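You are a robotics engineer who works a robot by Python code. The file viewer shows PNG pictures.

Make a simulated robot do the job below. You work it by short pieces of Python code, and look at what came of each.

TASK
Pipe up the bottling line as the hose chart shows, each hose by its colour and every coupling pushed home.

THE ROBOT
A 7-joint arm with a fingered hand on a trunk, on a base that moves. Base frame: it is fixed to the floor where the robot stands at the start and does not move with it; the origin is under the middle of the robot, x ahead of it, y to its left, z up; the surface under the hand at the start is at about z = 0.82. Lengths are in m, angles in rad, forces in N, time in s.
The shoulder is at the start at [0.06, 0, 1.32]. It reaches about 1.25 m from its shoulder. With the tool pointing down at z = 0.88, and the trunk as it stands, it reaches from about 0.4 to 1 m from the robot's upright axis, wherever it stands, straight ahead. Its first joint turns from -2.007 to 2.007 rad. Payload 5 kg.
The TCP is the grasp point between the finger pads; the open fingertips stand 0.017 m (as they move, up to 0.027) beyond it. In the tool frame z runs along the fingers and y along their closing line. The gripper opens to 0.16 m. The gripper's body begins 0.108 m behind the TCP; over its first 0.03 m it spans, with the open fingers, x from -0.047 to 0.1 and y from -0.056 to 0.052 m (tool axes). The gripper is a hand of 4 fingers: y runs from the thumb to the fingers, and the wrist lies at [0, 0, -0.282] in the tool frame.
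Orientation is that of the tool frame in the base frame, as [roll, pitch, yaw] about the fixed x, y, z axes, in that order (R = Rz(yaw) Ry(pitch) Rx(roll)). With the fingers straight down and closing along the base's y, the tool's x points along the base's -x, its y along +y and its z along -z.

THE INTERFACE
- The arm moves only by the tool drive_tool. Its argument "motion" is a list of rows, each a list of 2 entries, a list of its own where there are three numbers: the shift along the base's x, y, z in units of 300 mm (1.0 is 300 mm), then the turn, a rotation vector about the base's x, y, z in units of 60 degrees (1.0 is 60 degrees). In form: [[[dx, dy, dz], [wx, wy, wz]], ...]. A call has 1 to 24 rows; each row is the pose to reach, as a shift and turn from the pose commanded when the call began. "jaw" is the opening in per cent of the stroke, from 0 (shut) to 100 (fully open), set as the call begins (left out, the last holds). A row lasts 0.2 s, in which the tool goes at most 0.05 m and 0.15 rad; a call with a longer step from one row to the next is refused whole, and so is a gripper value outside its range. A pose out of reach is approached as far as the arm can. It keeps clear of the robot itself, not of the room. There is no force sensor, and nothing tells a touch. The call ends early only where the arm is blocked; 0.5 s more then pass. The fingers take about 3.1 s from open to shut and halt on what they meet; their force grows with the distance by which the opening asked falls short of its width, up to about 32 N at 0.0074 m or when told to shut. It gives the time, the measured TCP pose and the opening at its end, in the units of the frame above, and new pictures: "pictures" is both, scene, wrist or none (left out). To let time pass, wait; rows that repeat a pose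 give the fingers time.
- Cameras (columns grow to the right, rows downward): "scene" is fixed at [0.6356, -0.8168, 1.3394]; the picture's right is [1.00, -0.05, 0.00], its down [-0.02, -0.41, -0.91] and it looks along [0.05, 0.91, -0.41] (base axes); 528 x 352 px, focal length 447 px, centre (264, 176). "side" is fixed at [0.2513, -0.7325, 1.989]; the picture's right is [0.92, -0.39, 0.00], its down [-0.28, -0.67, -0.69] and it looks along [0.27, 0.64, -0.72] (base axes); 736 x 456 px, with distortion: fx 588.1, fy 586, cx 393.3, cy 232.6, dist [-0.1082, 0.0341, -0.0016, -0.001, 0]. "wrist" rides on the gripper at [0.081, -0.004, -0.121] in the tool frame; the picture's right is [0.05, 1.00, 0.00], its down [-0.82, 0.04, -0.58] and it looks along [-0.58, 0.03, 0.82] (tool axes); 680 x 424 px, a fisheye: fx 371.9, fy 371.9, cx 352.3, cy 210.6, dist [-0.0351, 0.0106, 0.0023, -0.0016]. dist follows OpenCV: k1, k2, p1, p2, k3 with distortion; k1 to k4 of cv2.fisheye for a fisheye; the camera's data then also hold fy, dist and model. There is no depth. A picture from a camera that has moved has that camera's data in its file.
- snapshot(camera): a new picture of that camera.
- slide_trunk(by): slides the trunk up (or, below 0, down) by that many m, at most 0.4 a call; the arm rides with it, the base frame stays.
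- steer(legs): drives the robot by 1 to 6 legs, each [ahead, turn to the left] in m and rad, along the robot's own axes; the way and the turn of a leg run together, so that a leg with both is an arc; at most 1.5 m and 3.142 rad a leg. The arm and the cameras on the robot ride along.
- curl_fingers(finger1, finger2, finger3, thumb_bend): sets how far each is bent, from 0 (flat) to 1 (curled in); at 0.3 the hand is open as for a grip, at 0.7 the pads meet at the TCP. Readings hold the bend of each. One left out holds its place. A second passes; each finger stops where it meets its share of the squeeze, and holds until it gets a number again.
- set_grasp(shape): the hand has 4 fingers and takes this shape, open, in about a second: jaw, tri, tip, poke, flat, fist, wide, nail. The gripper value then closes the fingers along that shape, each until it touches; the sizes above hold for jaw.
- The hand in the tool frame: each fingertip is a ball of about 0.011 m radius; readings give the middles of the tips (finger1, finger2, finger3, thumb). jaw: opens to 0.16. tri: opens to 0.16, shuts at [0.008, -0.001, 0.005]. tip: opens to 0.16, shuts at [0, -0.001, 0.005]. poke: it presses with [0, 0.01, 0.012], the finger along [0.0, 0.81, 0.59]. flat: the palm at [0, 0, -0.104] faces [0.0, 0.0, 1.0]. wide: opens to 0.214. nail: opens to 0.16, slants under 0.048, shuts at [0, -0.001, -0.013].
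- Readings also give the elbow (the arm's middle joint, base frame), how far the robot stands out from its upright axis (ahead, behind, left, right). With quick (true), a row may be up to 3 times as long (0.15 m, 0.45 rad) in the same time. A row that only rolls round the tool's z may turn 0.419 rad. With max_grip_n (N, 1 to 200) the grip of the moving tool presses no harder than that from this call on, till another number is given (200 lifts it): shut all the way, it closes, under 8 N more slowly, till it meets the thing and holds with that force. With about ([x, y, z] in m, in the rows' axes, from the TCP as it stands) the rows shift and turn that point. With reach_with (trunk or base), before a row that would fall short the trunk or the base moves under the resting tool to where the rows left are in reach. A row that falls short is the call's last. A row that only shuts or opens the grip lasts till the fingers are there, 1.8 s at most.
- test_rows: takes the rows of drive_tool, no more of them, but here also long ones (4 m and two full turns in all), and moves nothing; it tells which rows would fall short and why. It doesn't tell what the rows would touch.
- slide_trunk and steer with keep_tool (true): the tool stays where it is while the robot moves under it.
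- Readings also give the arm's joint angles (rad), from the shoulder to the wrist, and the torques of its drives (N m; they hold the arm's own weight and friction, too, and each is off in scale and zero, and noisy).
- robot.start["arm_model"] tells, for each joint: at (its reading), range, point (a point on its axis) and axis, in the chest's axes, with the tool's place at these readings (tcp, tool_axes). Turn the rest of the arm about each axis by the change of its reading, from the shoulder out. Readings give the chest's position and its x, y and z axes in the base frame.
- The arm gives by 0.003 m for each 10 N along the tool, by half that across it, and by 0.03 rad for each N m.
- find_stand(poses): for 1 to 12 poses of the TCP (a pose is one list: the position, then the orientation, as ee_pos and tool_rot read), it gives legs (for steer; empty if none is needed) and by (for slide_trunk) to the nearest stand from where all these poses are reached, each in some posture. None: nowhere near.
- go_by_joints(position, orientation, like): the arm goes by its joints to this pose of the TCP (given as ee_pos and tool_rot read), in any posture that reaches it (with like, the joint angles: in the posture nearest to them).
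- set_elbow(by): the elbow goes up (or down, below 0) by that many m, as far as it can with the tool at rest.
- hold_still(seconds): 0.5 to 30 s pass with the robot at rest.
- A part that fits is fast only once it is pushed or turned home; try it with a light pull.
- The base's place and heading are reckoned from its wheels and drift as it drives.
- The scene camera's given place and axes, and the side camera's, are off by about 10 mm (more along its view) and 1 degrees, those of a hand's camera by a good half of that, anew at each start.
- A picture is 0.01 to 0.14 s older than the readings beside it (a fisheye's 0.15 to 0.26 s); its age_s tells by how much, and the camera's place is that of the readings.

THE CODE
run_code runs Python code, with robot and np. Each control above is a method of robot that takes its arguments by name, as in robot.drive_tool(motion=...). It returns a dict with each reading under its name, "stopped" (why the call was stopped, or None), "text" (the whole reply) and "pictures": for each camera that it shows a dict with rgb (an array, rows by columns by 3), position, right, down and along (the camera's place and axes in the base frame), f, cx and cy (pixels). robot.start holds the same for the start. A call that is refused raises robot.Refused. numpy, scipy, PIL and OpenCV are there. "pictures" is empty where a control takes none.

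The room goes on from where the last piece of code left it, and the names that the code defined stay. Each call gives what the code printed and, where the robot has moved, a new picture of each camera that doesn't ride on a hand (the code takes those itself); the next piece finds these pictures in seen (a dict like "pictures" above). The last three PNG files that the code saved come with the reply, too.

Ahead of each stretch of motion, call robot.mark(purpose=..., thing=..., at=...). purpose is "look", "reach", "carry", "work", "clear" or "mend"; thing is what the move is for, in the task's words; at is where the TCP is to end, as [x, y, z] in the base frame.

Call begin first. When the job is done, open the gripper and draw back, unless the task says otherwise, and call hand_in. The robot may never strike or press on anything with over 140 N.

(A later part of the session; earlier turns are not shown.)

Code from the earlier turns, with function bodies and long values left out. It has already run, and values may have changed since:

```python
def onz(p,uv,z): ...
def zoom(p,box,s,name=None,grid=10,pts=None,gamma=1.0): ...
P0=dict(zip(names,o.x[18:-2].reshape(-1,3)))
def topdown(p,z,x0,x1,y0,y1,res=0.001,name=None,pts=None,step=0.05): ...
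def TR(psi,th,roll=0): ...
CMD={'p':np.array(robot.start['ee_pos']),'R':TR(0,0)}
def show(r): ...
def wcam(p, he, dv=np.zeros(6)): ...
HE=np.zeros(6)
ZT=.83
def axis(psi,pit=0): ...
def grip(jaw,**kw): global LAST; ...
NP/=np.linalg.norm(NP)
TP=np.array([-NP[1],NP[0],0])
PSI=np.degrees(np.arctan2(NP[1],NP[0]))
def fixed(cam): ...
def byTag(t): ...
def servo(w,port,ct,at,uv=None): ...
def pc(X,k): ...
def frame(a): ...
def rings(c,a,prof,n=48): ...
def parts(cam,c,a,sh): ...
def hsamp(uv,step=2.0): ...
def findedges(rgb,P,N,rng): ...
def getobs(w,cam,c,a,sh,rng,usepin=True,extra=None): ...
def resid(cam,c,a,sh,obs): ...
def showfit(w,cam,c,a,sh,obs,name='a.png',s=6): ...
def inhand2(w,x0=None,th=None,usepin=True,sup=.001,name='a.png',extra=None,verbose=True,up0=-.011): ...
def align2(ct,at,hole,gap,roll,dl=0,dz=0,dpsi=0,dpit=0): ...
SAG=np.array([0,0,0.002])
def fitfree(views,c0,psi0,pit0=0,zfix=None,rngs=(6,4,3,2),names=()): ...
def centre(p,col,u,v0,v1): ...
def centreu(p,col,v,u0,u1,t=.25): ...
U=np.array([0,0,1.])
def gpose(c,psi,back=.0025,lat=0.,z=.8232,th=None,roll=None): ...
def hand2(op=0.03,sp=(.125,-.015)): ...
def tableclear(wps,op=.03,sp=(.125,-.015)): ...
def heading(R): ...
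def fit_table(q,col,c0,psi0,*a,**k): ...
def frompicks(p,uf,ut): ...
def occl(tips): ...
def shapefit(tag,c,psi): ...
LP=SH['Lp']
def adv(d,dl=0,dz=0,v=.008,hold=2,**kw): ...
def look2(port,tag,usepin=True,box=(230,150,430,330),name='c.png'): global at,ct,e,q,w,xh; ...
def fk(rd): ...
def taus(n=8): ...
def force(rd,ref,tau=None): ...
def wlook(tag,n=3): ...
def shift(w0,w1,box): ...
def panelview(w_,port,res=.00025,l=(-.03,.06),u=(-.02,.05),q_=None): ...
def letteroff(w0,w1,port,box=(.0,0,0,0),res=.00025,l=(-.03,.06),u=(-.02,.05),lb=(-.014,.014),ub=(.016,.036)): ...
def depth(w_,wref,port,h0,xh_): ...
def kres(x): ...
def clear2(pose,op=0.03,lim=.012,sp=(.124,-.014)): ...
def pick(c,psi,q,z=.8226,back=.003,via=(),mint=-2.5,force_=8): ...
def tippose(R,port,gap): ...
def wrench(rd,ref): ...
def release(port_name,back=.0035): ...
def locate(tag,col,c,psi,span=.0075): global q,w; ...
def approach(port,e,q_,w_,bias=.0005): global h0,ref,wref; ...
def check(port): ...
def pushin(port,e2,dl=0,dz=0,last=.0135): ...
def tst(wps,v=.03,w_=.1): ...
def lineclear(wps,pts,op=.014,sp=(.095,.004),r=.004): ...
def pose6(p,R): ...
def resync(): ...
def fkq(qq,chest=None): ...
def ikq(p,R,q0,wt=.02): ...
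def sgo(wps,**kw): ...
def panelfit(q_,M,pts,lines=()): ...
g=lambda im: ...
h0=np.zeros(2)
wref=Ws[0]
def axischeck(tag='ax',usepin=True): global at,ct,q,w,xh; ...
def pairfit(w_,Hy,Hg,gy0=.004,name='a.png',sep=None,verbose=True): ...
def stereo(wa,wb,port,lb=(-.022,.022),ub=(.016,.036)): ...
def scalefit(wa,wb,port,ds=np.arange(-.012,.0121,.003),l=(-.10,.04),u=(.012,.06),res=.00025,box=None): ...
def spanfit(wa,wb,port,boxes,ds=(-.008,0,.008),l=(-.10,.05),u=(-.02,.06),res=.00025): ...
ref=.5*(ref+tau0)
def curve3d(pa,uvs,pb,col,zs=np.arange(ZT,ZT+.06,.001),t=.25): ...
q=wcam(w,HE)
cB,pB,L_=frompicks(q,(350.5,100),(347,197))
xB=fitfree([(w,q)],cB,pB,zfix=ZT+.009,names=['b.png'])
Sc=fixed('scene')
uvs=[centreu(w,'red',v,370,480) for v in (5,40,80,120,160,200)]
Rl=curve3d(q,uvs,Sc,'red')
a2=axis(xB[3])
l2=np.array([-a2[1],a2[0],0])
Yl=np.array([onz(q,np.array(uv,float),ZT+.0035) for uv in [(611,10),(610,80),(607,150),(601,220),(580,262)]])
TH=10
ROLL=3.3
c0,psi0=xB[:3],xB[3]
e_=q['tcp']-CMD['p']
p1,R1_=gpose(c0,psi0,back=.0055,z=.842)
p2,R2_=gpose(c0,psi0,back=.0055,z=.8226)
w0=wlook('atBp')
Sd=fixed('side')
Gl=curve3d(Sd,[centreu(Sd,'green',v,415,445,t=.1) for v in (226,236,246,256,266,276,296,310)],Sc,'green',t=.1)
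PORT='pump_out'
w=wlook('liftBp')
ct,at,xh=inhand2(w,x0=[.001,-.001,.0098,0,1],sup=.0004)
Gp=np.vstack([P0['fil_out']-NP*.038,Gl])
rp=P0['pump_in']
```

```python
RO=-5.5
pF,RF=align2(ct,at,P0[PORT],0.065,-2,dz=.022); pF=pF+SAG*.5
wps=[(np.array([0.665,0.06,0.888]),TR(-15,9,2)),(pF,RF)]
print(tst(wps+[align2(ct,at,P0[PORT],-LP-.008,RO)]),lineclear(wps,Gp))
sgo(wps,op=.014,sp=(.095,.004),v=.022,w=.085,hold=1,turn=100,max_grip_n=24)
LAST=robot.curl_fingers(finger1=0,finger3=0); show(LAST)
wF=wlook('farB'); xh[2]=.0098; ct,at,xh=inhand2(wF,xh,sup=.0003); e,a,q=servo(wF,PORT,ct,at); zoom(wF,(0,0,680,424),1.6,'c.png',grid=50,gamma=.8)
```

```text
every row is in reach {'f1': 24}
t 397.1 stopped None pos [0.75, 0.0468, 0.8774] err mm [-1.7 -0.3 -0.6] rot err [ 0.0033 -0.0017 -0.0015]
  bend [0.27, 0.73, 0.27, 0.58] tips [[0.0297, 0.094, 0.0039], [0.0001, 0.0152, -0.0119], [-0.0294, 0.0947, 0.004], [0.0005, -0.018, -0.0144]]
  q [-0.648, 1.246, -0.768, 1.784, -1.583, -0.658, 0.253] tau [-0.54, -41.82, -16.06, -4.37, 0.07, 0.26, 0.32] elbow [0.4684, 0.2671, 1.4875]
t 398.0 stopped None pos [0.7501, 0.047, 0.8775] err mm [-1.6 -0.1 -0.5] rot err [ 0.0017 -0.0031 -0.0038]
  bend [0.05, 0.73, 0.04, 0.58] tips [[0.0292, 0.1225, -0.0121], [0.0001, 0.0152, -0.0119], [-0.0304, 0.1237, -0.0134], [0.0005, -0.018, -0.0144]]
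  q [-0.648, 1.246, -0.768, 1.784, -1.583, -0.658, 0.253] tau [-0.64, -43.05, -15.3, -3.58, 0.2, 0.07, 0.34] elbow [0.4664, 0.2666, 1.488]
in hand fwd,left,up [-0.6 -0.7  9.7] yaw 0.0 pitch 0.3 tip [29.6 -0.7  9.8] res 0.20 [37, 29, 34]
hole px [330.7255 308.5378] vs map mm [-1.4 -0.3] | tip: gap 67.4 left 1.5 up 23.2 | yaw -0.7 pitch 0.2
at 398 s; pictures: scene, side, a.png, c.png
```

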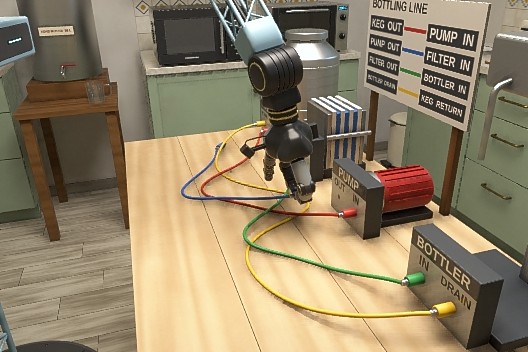

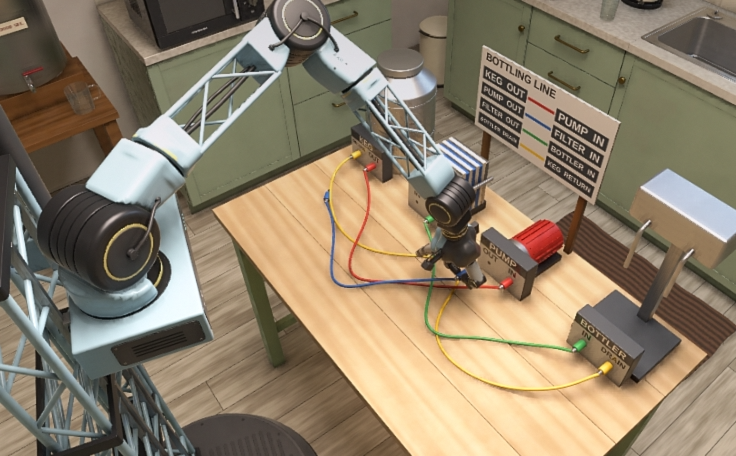

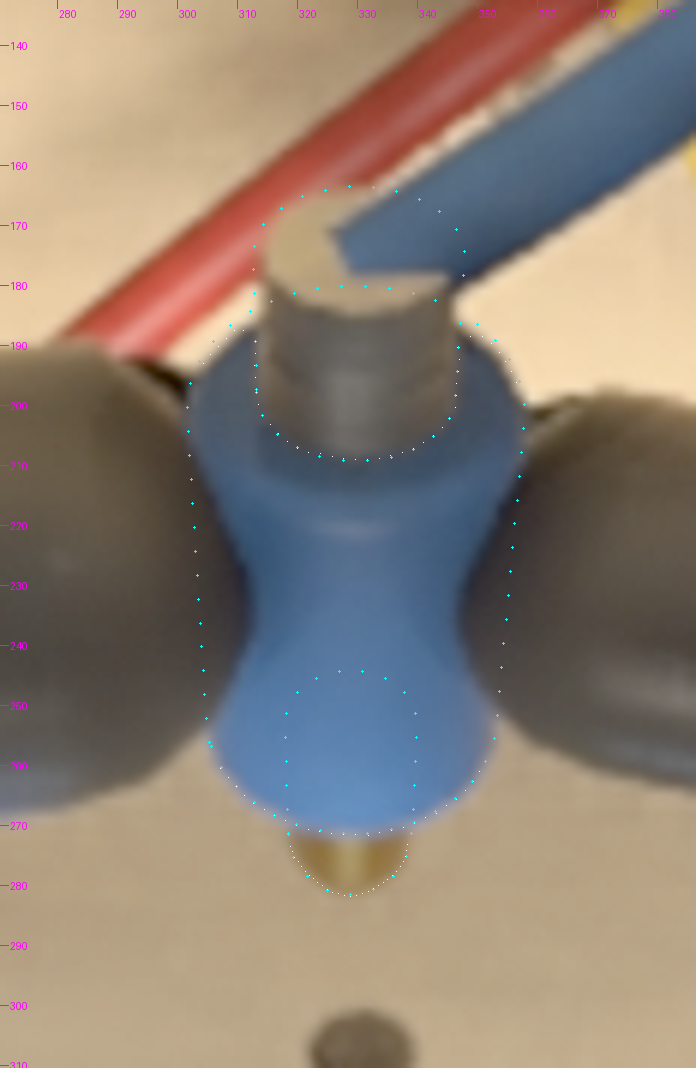

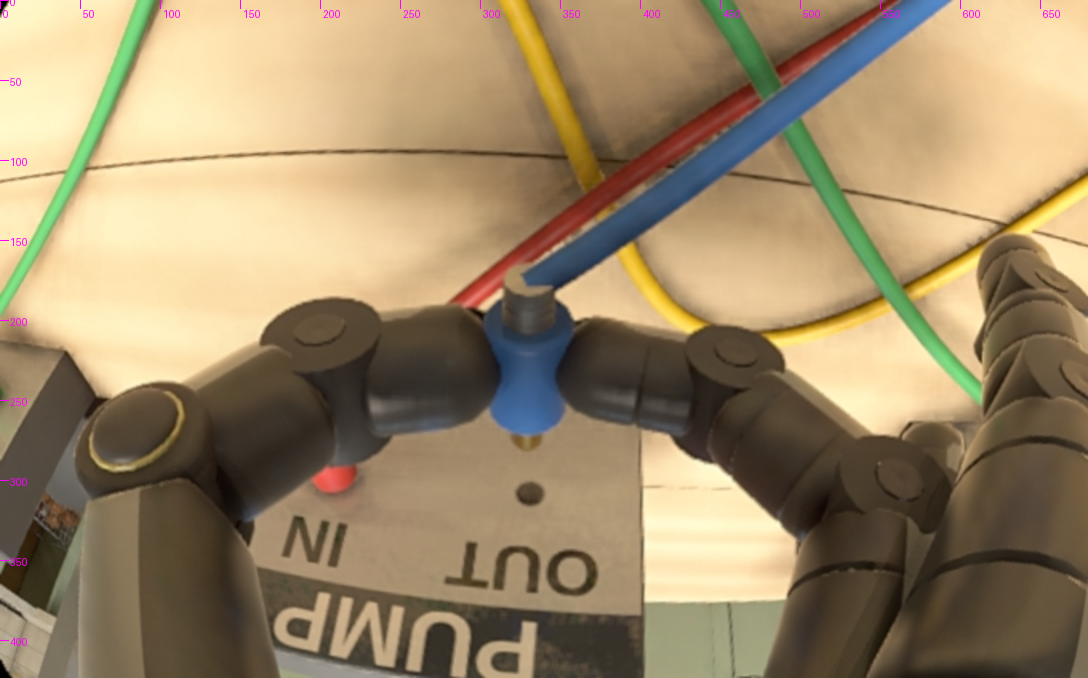

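```python
pT,RT=align2(ct,at,P0[PORT],0.024,RO,dl=-.0012); pT=pT+SAG*.5
sgo([(pT,RT)],op=.014,v=.018,w=.06,hold=2)
xh[2]=.0098
w=wlook('preB'); ct,at,xh=inhand2(w,xh,sup=.0003); e,a,q=servo(w,PORT,ct,at); zoom(w,(0,0,680,424),1.6,'c.png',grid=50,gamma=.8)
spanfit(wF,w,PORT,[((-.078,-.062),(.018,.036)),((-.028,-.012),(.018,.036)),((.008,.026),(.018,.036))])
```

```text
t 399.4 stopped None pos [0.7915, 0.0548, 0.8559] err mm [-1.  -0.7 -0.1] rot err [-0.0042 -0.0041  0.0005]
  bend [0.02, 0.73, 0.02, 0.58] tips [[0.0301, 0.1257, -0.0148], [0.0001, 0.0152, -0.0119], [-0.0302, 0.1241, -0.0155], [0.0005, -0.018, -0.0144]]
  q [-0.665, 1.33, -0.794, 1.651, -1.663, -0.634, 0.398] tau [-0.75, -44.64, -16.39, -3.78, 0.15, 0.28, 0.21] elbow [0.4705, 0.2793, 1.4473]
in hand fwd,left,up [-0.8 -0.6  9.7] yaw 0.0 pitch 0.1 tip [29.4 -0.6  9.8] res 0.20 [36, 29, 34]
hole px [329.5232 306.3989] vs map mm [-1.3  0.5] | tip: gap 25.0 left -0.3 up 0.5 | yaw -0.1 pitch -0.2
-0.008 [1.28 1.93 0.37 0.57 0.81 0.98 0.17 0.55 0.98]
0 [0.03 1.71 0.9  0.1  1.02 0.98 0.15 0.75 0.96]
0.008 [-1.11  1.34  0.98 -0.38  1.34  0.98  0.14  1.    0.93]
at 399 s; pictures: scene, side, c.png, a.png
```

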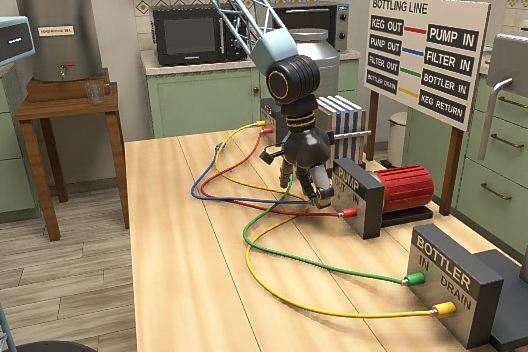

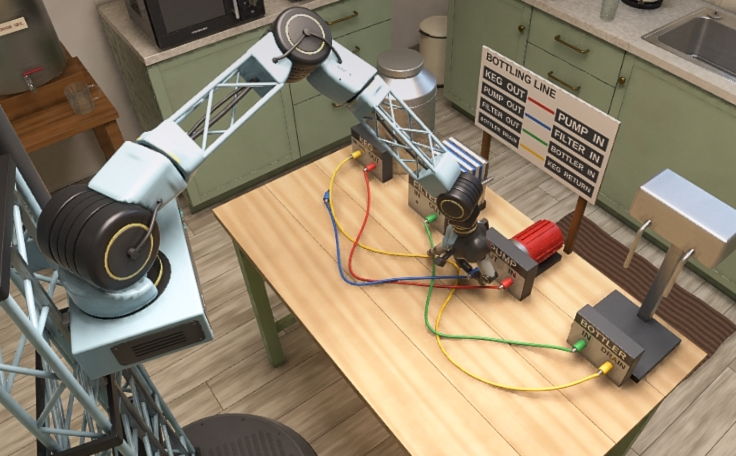

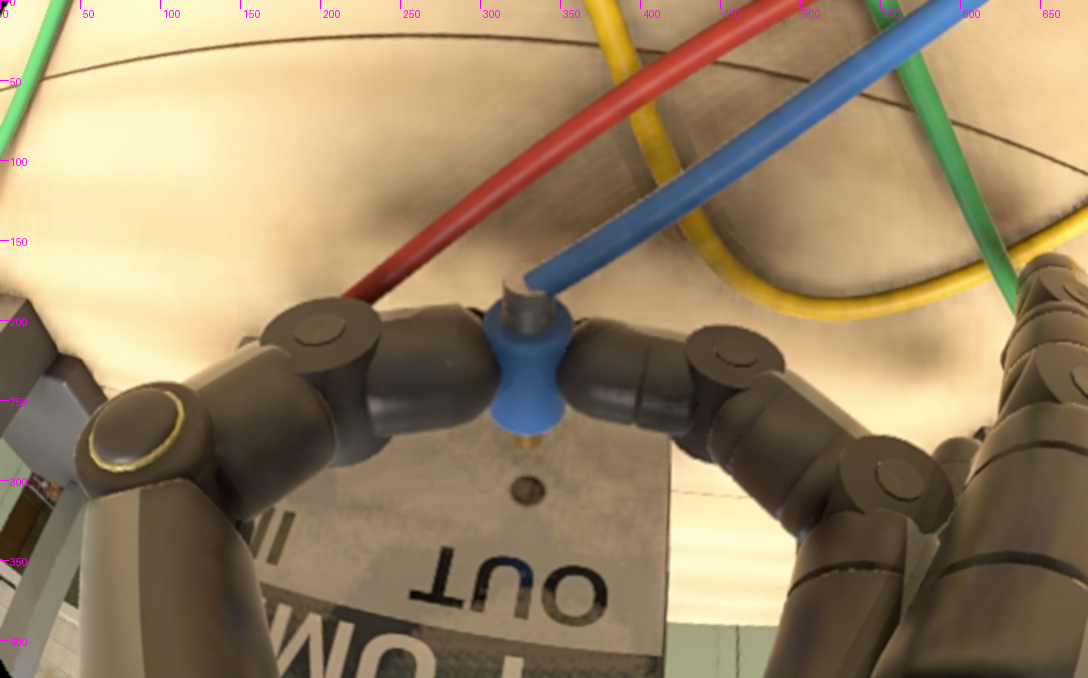

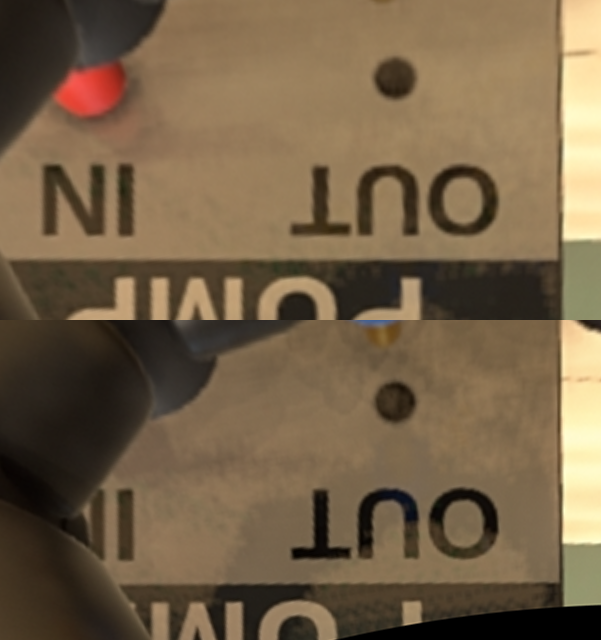

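```python
robot.mark(purpose='work',thing='push blue coupling into PUMP OUT',at=[float(k) for k in CMD['p']+NP*.041])
tau0=np.array(LAST['joint torques']); xh[2]=.0098
e2=approach(PORT,e,q,w,bias=.0002); F=force(LAST,tau0); print('F',F)
if abs(e2@TP)<.0013 and -.0012<e2[2]<.0016 and np.abs(F).max()<2.5:
    ref=.5*(ref+tau0)
    adv(.008-e2@NP,dl=-.5*e2@TP,dz=-.5*e2[2],v=.0035,hold=0); F=force(LAST,ref); print('F',F)
    C,T=axischeck(usepin=False)
```

```text
t 400.7 stopped None pos [0.8138, 0.061, 0.8556] err mm [ 0.1 -0.3 -0.1] rot err [-0.0042 -0.0041 -0.0005]
  bend [0.02, 0.73, 0.02, 0.58] tips [[0.0301, 0.1257, -0.0148], [0.0001, 0.0152, -0.0119], [-0.0302, 0.1241, -0.0155], [0.0005, -0.018, -0.0144]]
  q [-0.66, 1.354, -0.812, 1.585, -1.709, -0.658, 0.469] tau [-1.36, -45.35, -16.45, -3.96, 0.1, 0.52, 0.26] elbow [0.475, 0.2781, 1.4343]
in hand fwd,left,up [-0.4 -0.7  9.6] yaw 0.0 pitch 0.7 tip [29.8 -0.6  9.9] res 0.19 [37, 30, 33]
by map: gap 2.5 left -0.6 up 0.7
pin vs seen hole: gap 2.5 left 0.3 up 1.2 (match 0.93)
F [ 0.3 -0.4  0.6]
t 402.0 stopped None pos [0.8218, 0.0628, 0.8563] err mm [-2.1 -1.   1.2] rot err [-0.0016 -0.0023  0.    ]
  bend [0.02, 0.73, 0.02, 0.58] tips [[0.0301, 0.1257, -0.0148], [0.0001, 0.0152, -0.0119], [-0.0302, 0.1241, -0.0155], [0.0004, -0.0183, -0.0146]]
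  q [-0.654, 1.365, -0.817, 1.559, -1.721, -0.667, 0.492] tau [-0.81, -46.42, -17.6, -6.85, 0.57, 1.14, 0.25] elbow [0.4756, 0.2763, 1.43]
F [ 4.1 -0.9 -0.2]
in hand fwd,left,up [ 0.4 -0.6  9.4] yaw 0.2 pitch 4.9 tip [30.5 -0.5 11.9] res 0.20 [40, 0, 31]
by map: gap -6.6 left -1.2 up 3.6
  centre n,y,up [-23.5   0.1   0.8] tip [6.6 0.2 3.3] cmd-tcp [ 2.8  0.7 -1.2] match 0.82
at 402 s; pictures: scene, side, c.png
```

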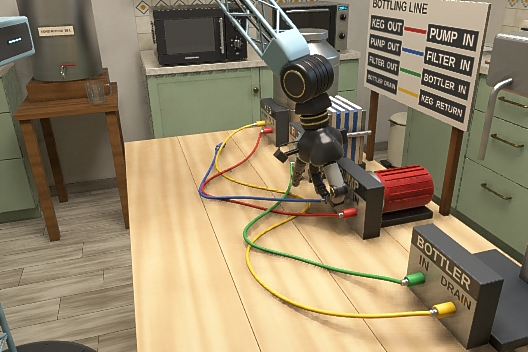

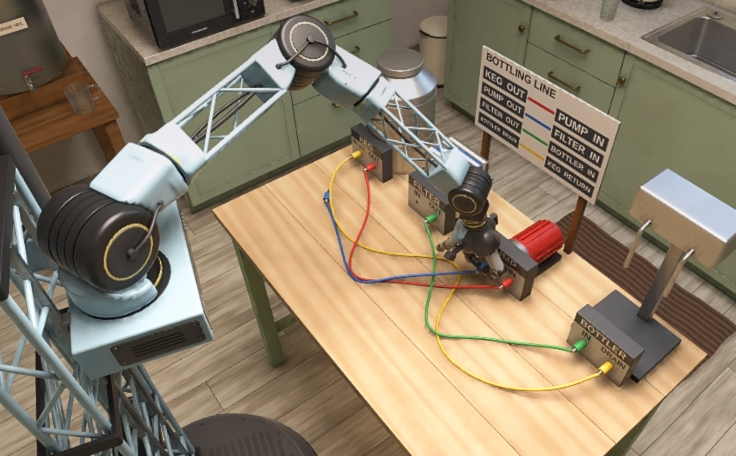

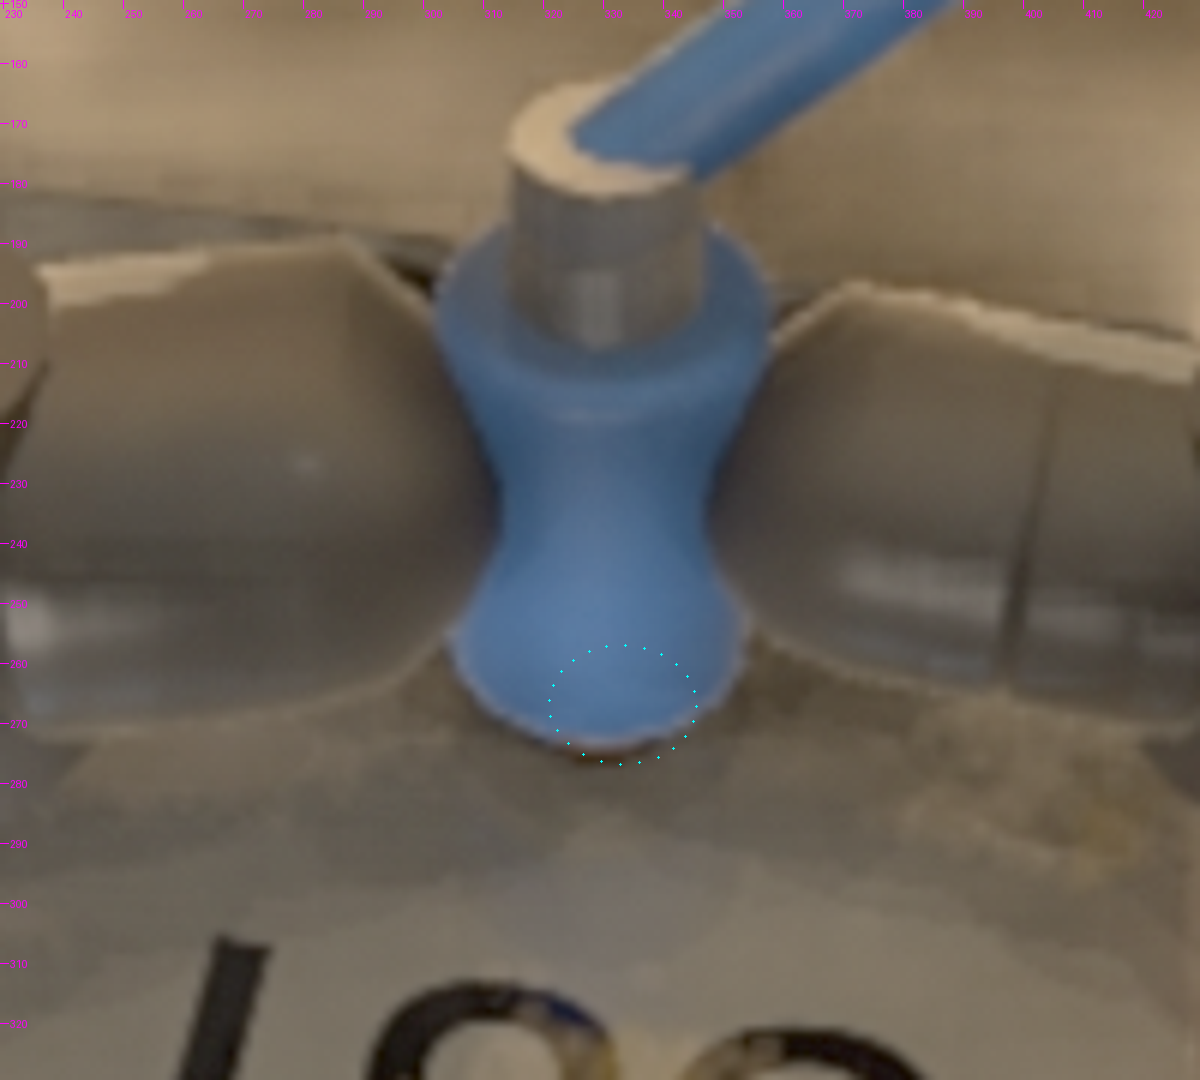

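```python
d_=depth(w,wref,PORT,h0,xh)
adv(min(d_,.0095)+.0008+.0025,dz=.0013,dl=-.0004,v=.0035); print('F',force(LAST,ref))
C,T=axischeck(usepin=False); depth(w,wref,PORT,h0,xh); zoom(w,(0,0,680,424),1.6,'a.png',grid=50,gamma=.8)
```

```text
body front to panel 6.0 mm (ray shift -3.9, match 0.82)
t 403.2 stopped None pos [0.8283, 0.0651, 0.856] err mm [-4.7 -0.7 -0.4] rot err [-0.0026 -0.0026 -0.0002]
  bend [0.02, 0.73, 0.02, 0.58] tips [[0.0301, 0.1257, -0.0148], [0.0001, 0.0152, -0.0119], [-0.0302, 0.1241, -0.0155], [0.0004, -0.0183, -0.0146]]
  q [-0.653, 1.372, -0.826, 1.534, -1.738, -0.677, 0.518] tau [-0.58, -48.38, -19.37, -8.24, 1.06, 2.15, 0.25] elbow [0.4756, 0.2749, 1.4257]
F [ 8.  -2.5  0.4]
in hand fwd,left,up [-0.2 -0.5  9. ] yaw 0.3 pitch 1.3 tip [30.  -0.4  9.7] res 0.17 [38, 0, 32]
by map: gap -12.9 left -1.3 up 1.7
  centre n,y,up [-17.3   0.    2. ] tip [12.9  0.1  2.6] cmd-tcp [ 5.3  0.2 -0.3] match 0.77
body front to panel 0.1 mm (ray shift -2.9, match 0.77)
at 403 s; pictures: scene, side, c.png, a.png
```

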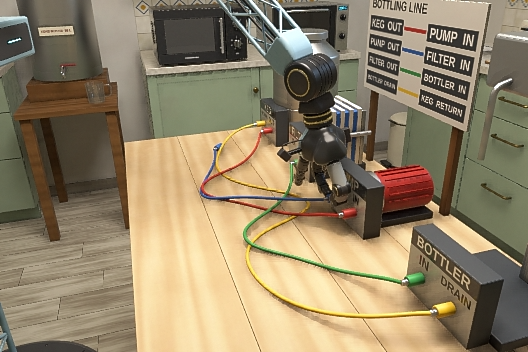

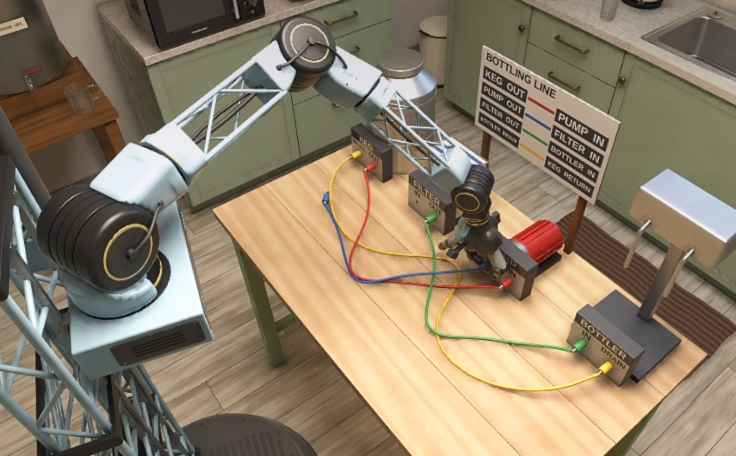

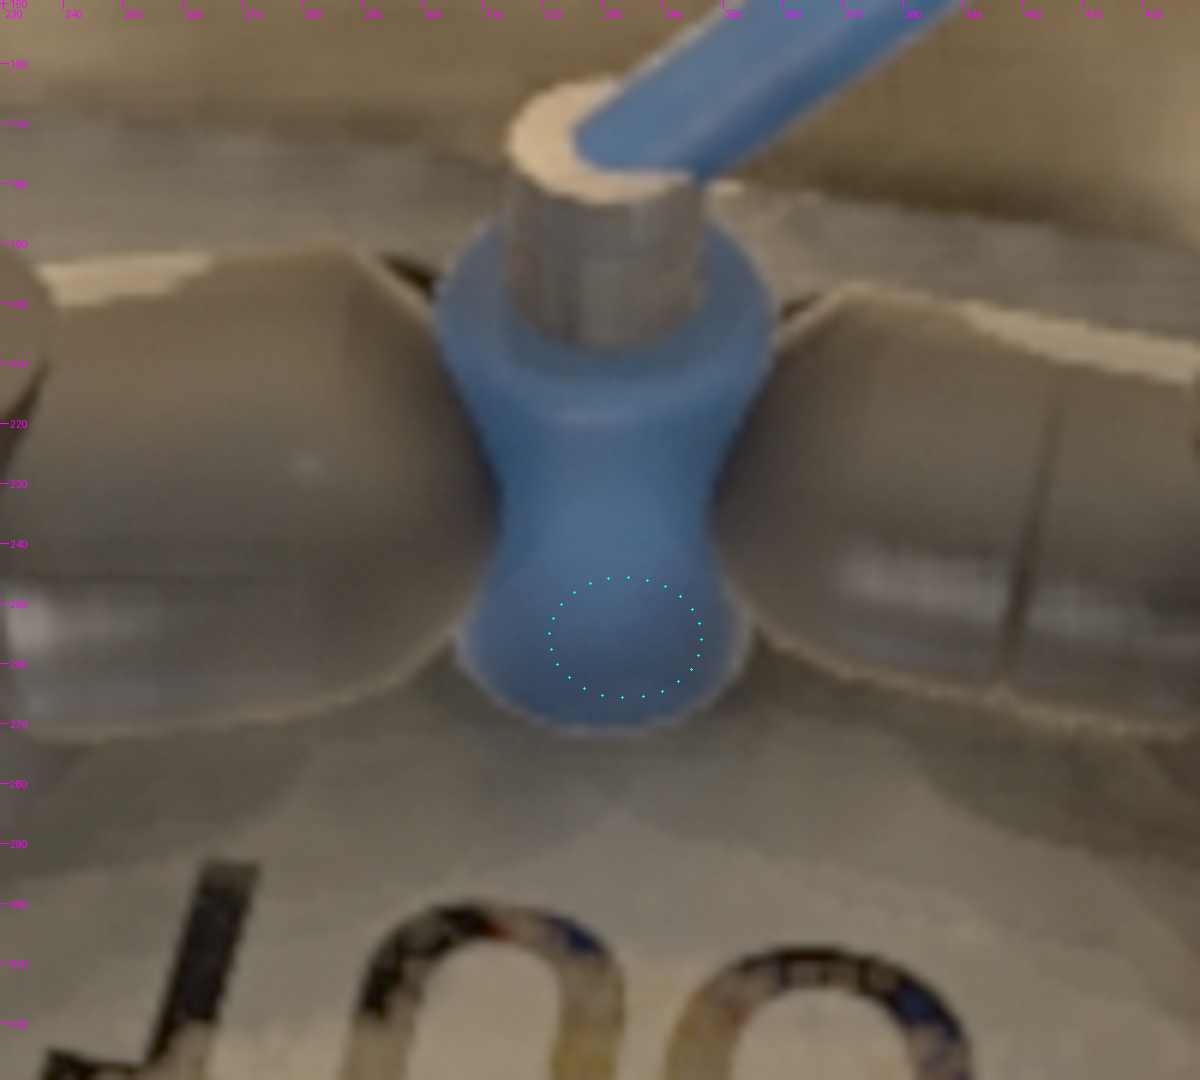

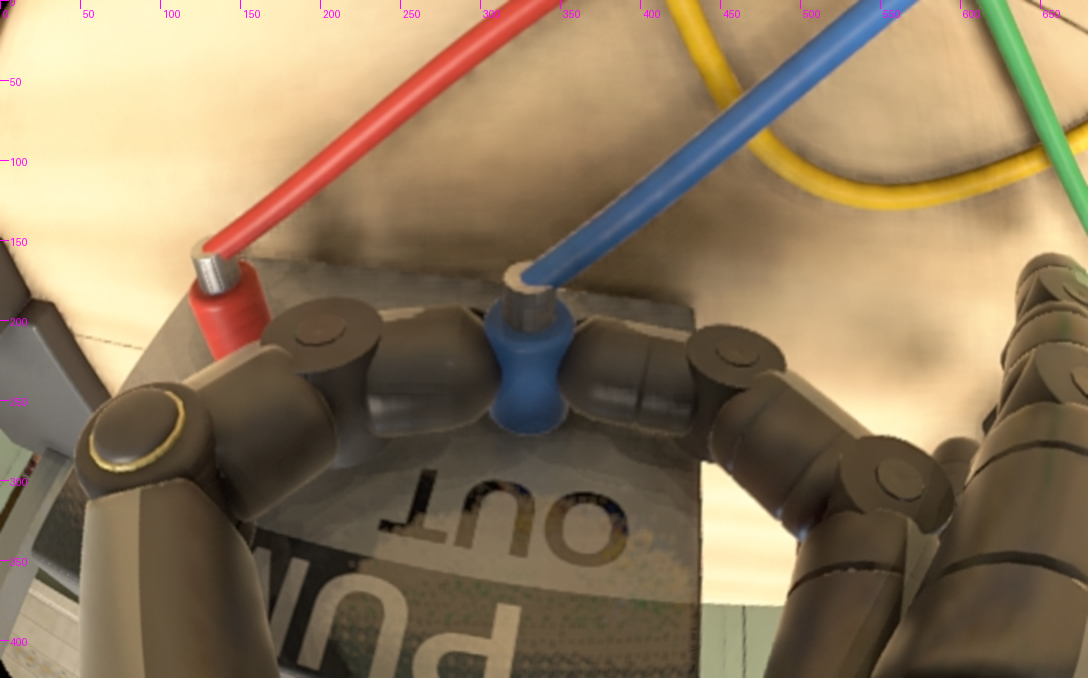

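```python
adv(.0035,v=.0035,hold=1); print('F',force(LAST,ref))
C,T=axischeck(usepin=False); depth(w,wref,PORT,h0,xh)
_=pairfit(w,P0[PORT]-NP*.002+U*.002-TP*.001,P0[PORT]-NP*.002+U*.002-TP*.001-TP*.0762,gy0=0,name=None)
```

```text
t 403.7 stopped None pos [0.8288, 0.0651, 0.8561] err mm [-7.6 -1.6 -0.3] rot err [ 0.     -0.0008 -0.0007]
  bend [0.02, 0.73, 0.02, 0.58] tips [[0.0301, 0.1257, -0.0148], [0.0001, 0.0152, -0.0119], [-0.0302, 0.1241, -0.0155], [0.0004, -0.0183, -0.0146]]
  q [-0.653, 1.375, -0.826, 1.531, -1.742, -0.681, 0.522] tau [0.46, -51.8, -22.24, -11.03, 1.62, 3.87, 0.19] elbow [0.4755, 0.2745, 1.4268]
F [13.9 -5.6  1.8]
in hand fwd,left,up [-0.5 -0.4  9.2] yaw 0.4 pitch 0.9 tip [29.7 -0.2  9.7] res 0.20 [39, 0, 32]
by map: gap -13.0 left -1.2 up 1.7
  centre n,y,up [-17.2   0.2   2.1] tip [13.   0.4  2.4] cmd-tcp [ 8.3  0.3 -0.4] match 0.77
body front to panel 0.1 mm (ray shift -2.7, match 0.77)
panel offset [ 0.3 -0.3 -1.7] gap -0.6 angles [ 0.9  1.9 -0.6  0.6] [38, 53]
at 404 s; pictures: scene, side, c.png
```

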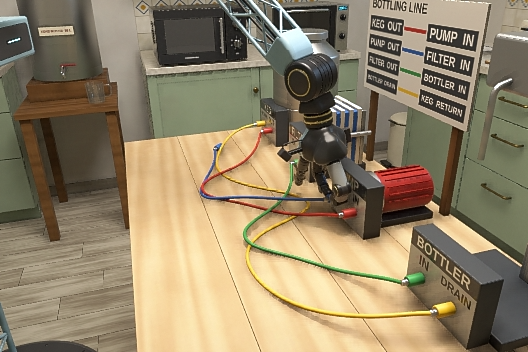

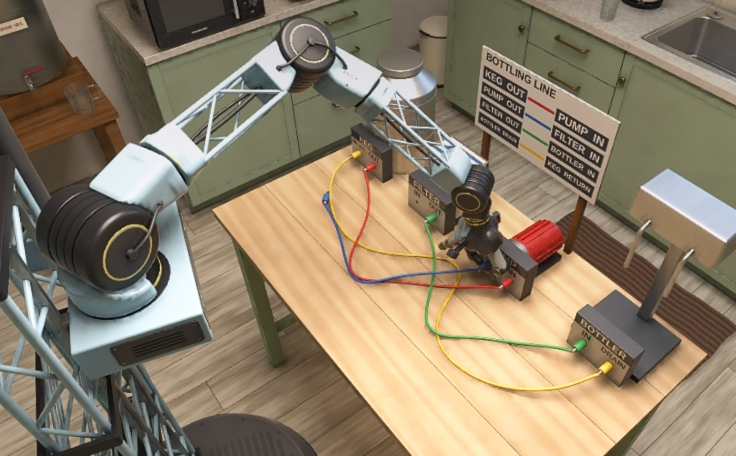

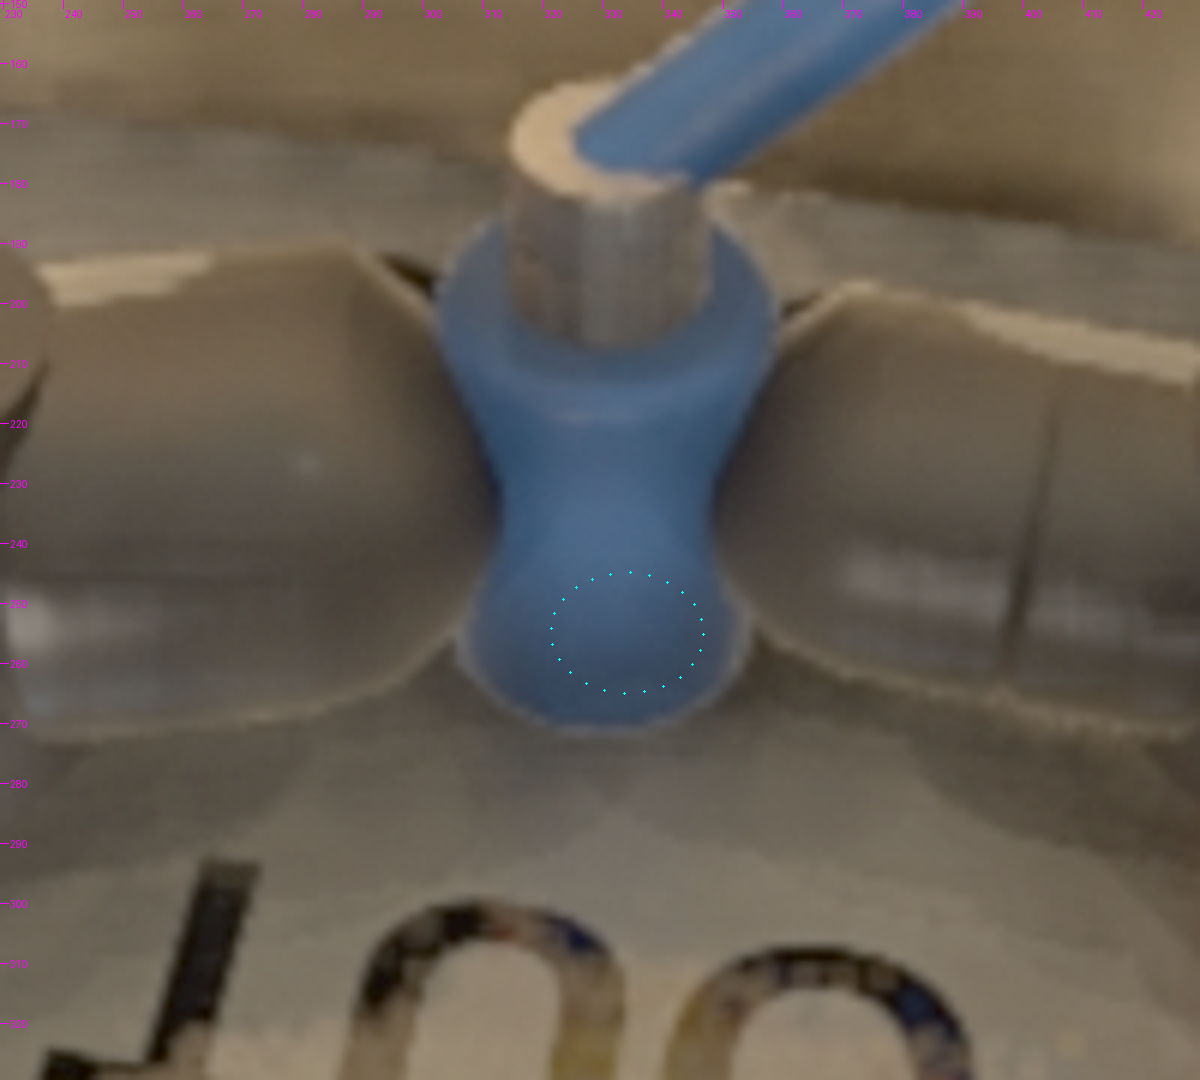

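```python
adv(-.0128,v=.005,hold=1); print('F',force(LAST,ref))
w=wlook('pull'); xh[2]=.0098; ct,at,xh=inhand2(w,xh,sup=.0004,usepin=False,name=None); depth(w,wref,PORT,h0,xh)
Sc=fixed('scene'); Sd=fixed('side'); zoom(Sc,(170,110,300,220),8,'b.png',grid=10); topdown(Sd,ZT+.006,0.35,0.85,0.1,0.7,0.0005,'c.png')
```

```text
t 404.8 stopped None pos [0.8284, 0.0639, 0.858] err mm [4.4 0.4 1.6] rot err [-0.0033 -0.0038 -0.0013]
  bend [0.02, 0.73, 0.02, 0.58] tips [[0.0301, 0.1257, -0.0148], [0.0001, 0.0152, -0.0119], [-0.0302, 0.1241, -0.0155], [0.0002, -0.0182, -0.0142]]
  q [-0.654, 1.367, -0.822, 1.545, -1.731, -0.672, 0.508] tau [-0.25, -39.01, -13.89, -0.6, -0.76, -1.16, 0.25] elbow [0.4757, 0.2764, 1.4292]
F [-6.5  1.5 -3.9]
in hand fwd,left,up [-0.  -0.4  9.4] yaw 0.2 pitch 1.0 tip [30.2 -0.3  9.9] res 0.18 [38, 0, 32]
body front to panel -0.0 mm (ray shift -3.4, match 0.77)
at 405 s; pictures: scene, side, b.png, c.png
```

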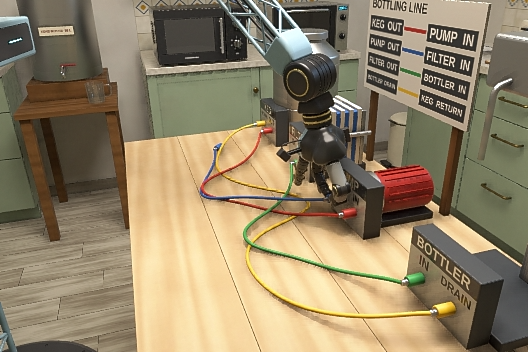

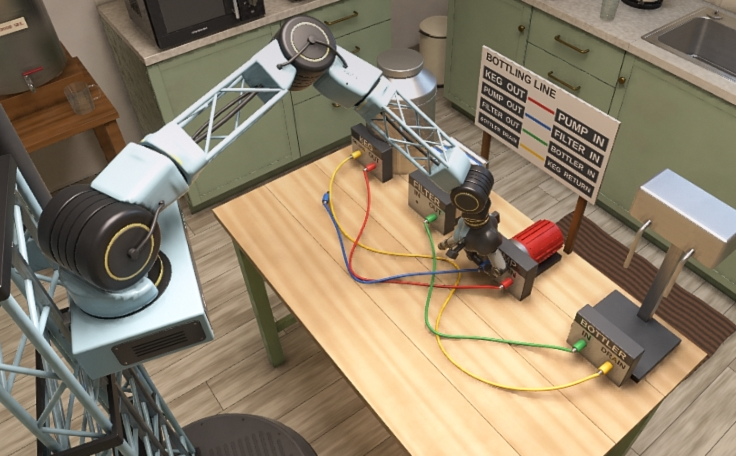

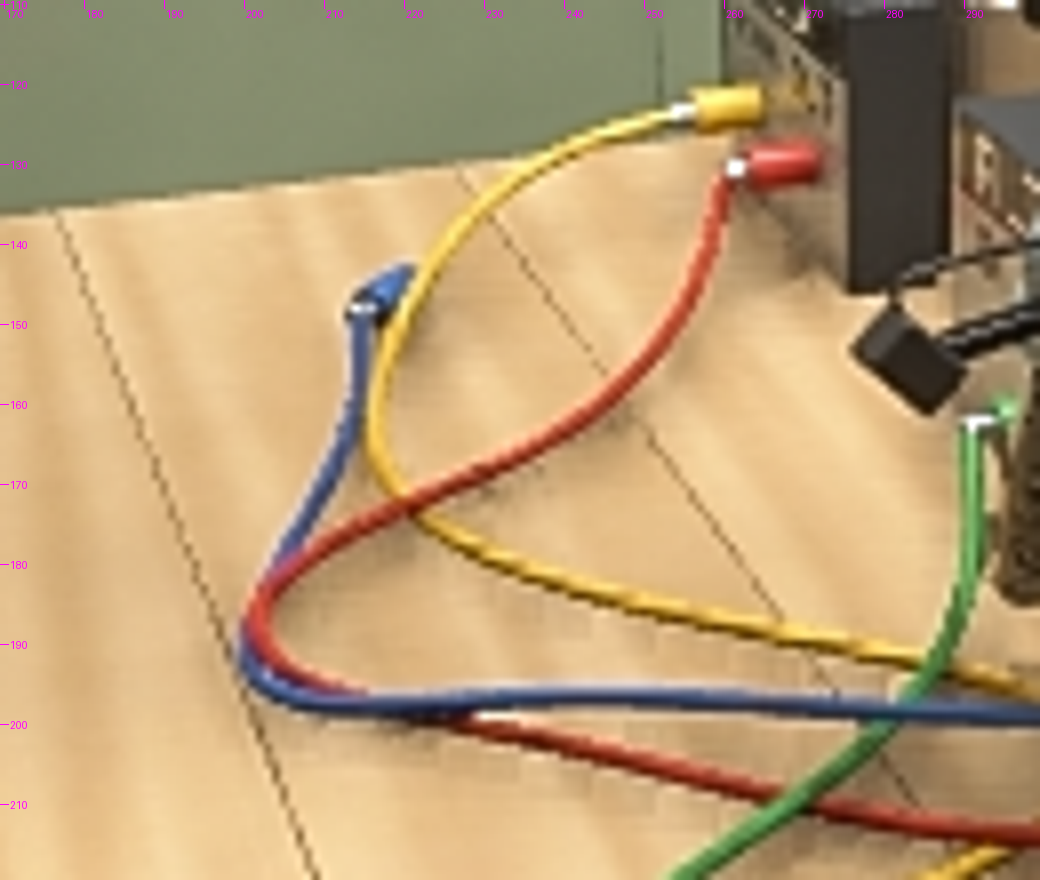

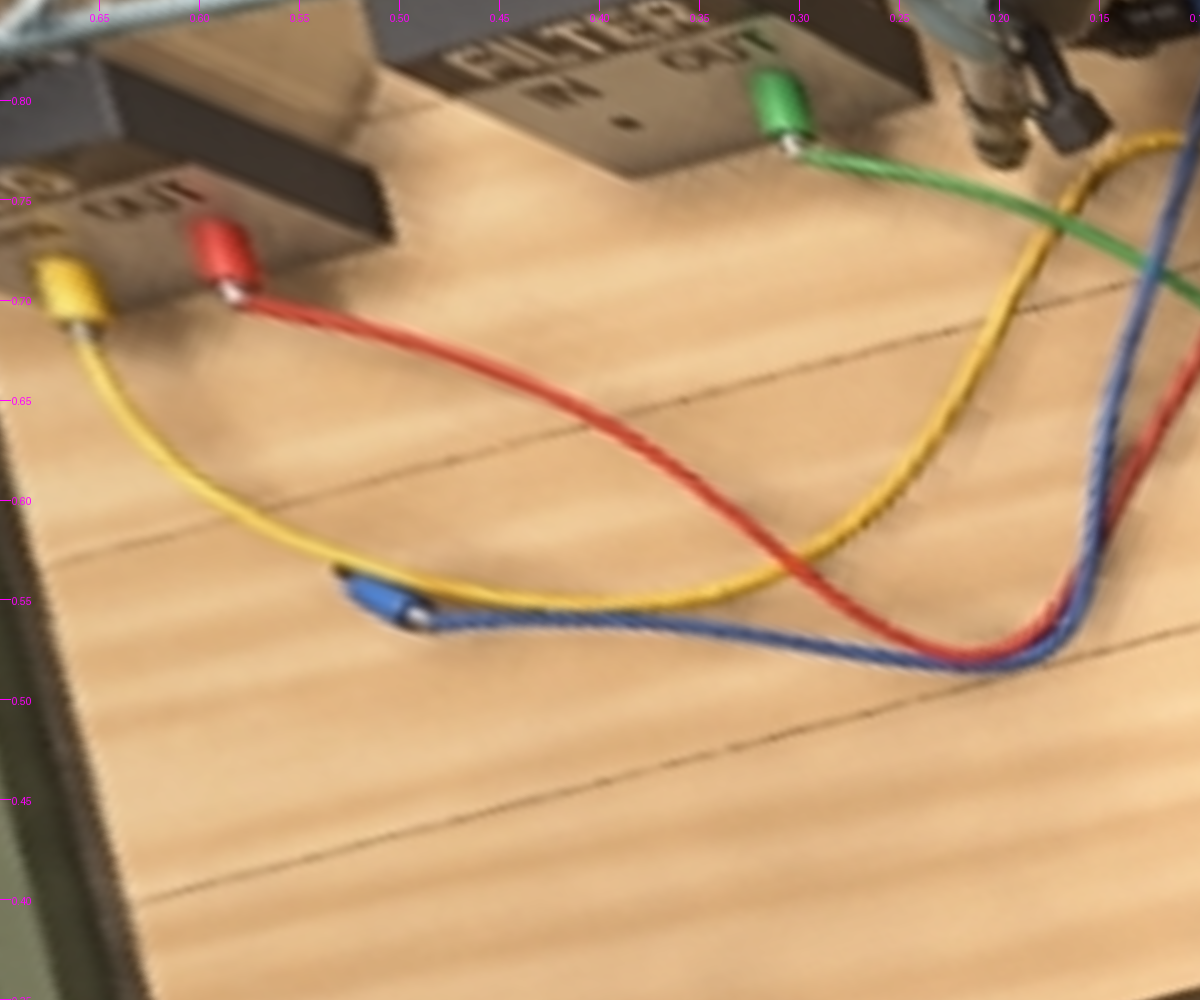

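```python
release('blue coupling in PUMP OUT',back=-.0035)
p0_=CMD['p'].copy(); R0_=CMD['R'].copy()
TH=3; ROLL=1.5
robot.mark(purpose='reach',thing='blue hose, second end',at=[0.528,0.305,0.823])
wps=[(p0_-NP*.006+[0,0,.005],R0_),(p0_-NP*.018+[0,0,.036],TR(PSI,9,-2)),(np.array([0.69,0.14,0.915]),TR(50,5,2)),gpose((0.528,0.300),98,back=0,z=.862)]
sgo(wps,v=.035,w=.12,minc=1,mint=-1.5,hold=1,turn=110)
w=wlook('aboveA'); q=wcam(w,HE); zoom(w,(0,0,680,424),1.6,'a.png',grid=50,gamma=.8)
Sc=fixed('scene'); Sd=fixed('side'); zoom(Sc,(290,160,400,240),9,'b.png',grid=10)
```

```text
t 405.9 stopped None pos [0.8257, 0.0642, 0.8555] err mm [-1.7 -0.1 -0.9] rot err [-0.0028 -0.0016 -0.0002]
  bend [0.02, 0.69, 0.02, 0.53] tips [[0.0297, 0.123, -0.0133], [0.0001, 0.0219, -0.0121], [-0.0302, 0.1241, -0.0155], [-0.0004, -0.0253, -0.0143]]
  q [-0.654, 1.37, -0.822, 1.543, -1.733, -0.674, 0.51] tau [-0.43, -44.5, -16.32, -4.14, 0.14, 0.25, 0.12] elbow [0.479, 0.2765, 1.4301]
near: {'pump/f3': (10.1, [0.821, 0.063, 0.861])} table: {}
t 409.3 stopped None pos [0.5255, 0.2986, 0.8617] err mm [-0.6 -1.8 -0.3] rot err [-0.0003 -0.0007 -0.0025]
  bend [0.03, 0.68, 0.02, 0.53] tips [[0.0303, 0.1214, -0.0127], [0.0004, 0.0254, -0.0121], [-0.0302, 0.1241, -0.0155], [-0.0005, -0.0266, -0.0137]]
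  q [-0.997, 1.1, -0.524, 2.005, -1.723, -0.525, -0.792] tau [1.14, -38.95, -10.07, -2.91, 0.06, -0.29, 0.31] elbow [0.3333, 0.3761, 1.5514]
at 409 s; pictures: scene, side, a.png, b.png
```

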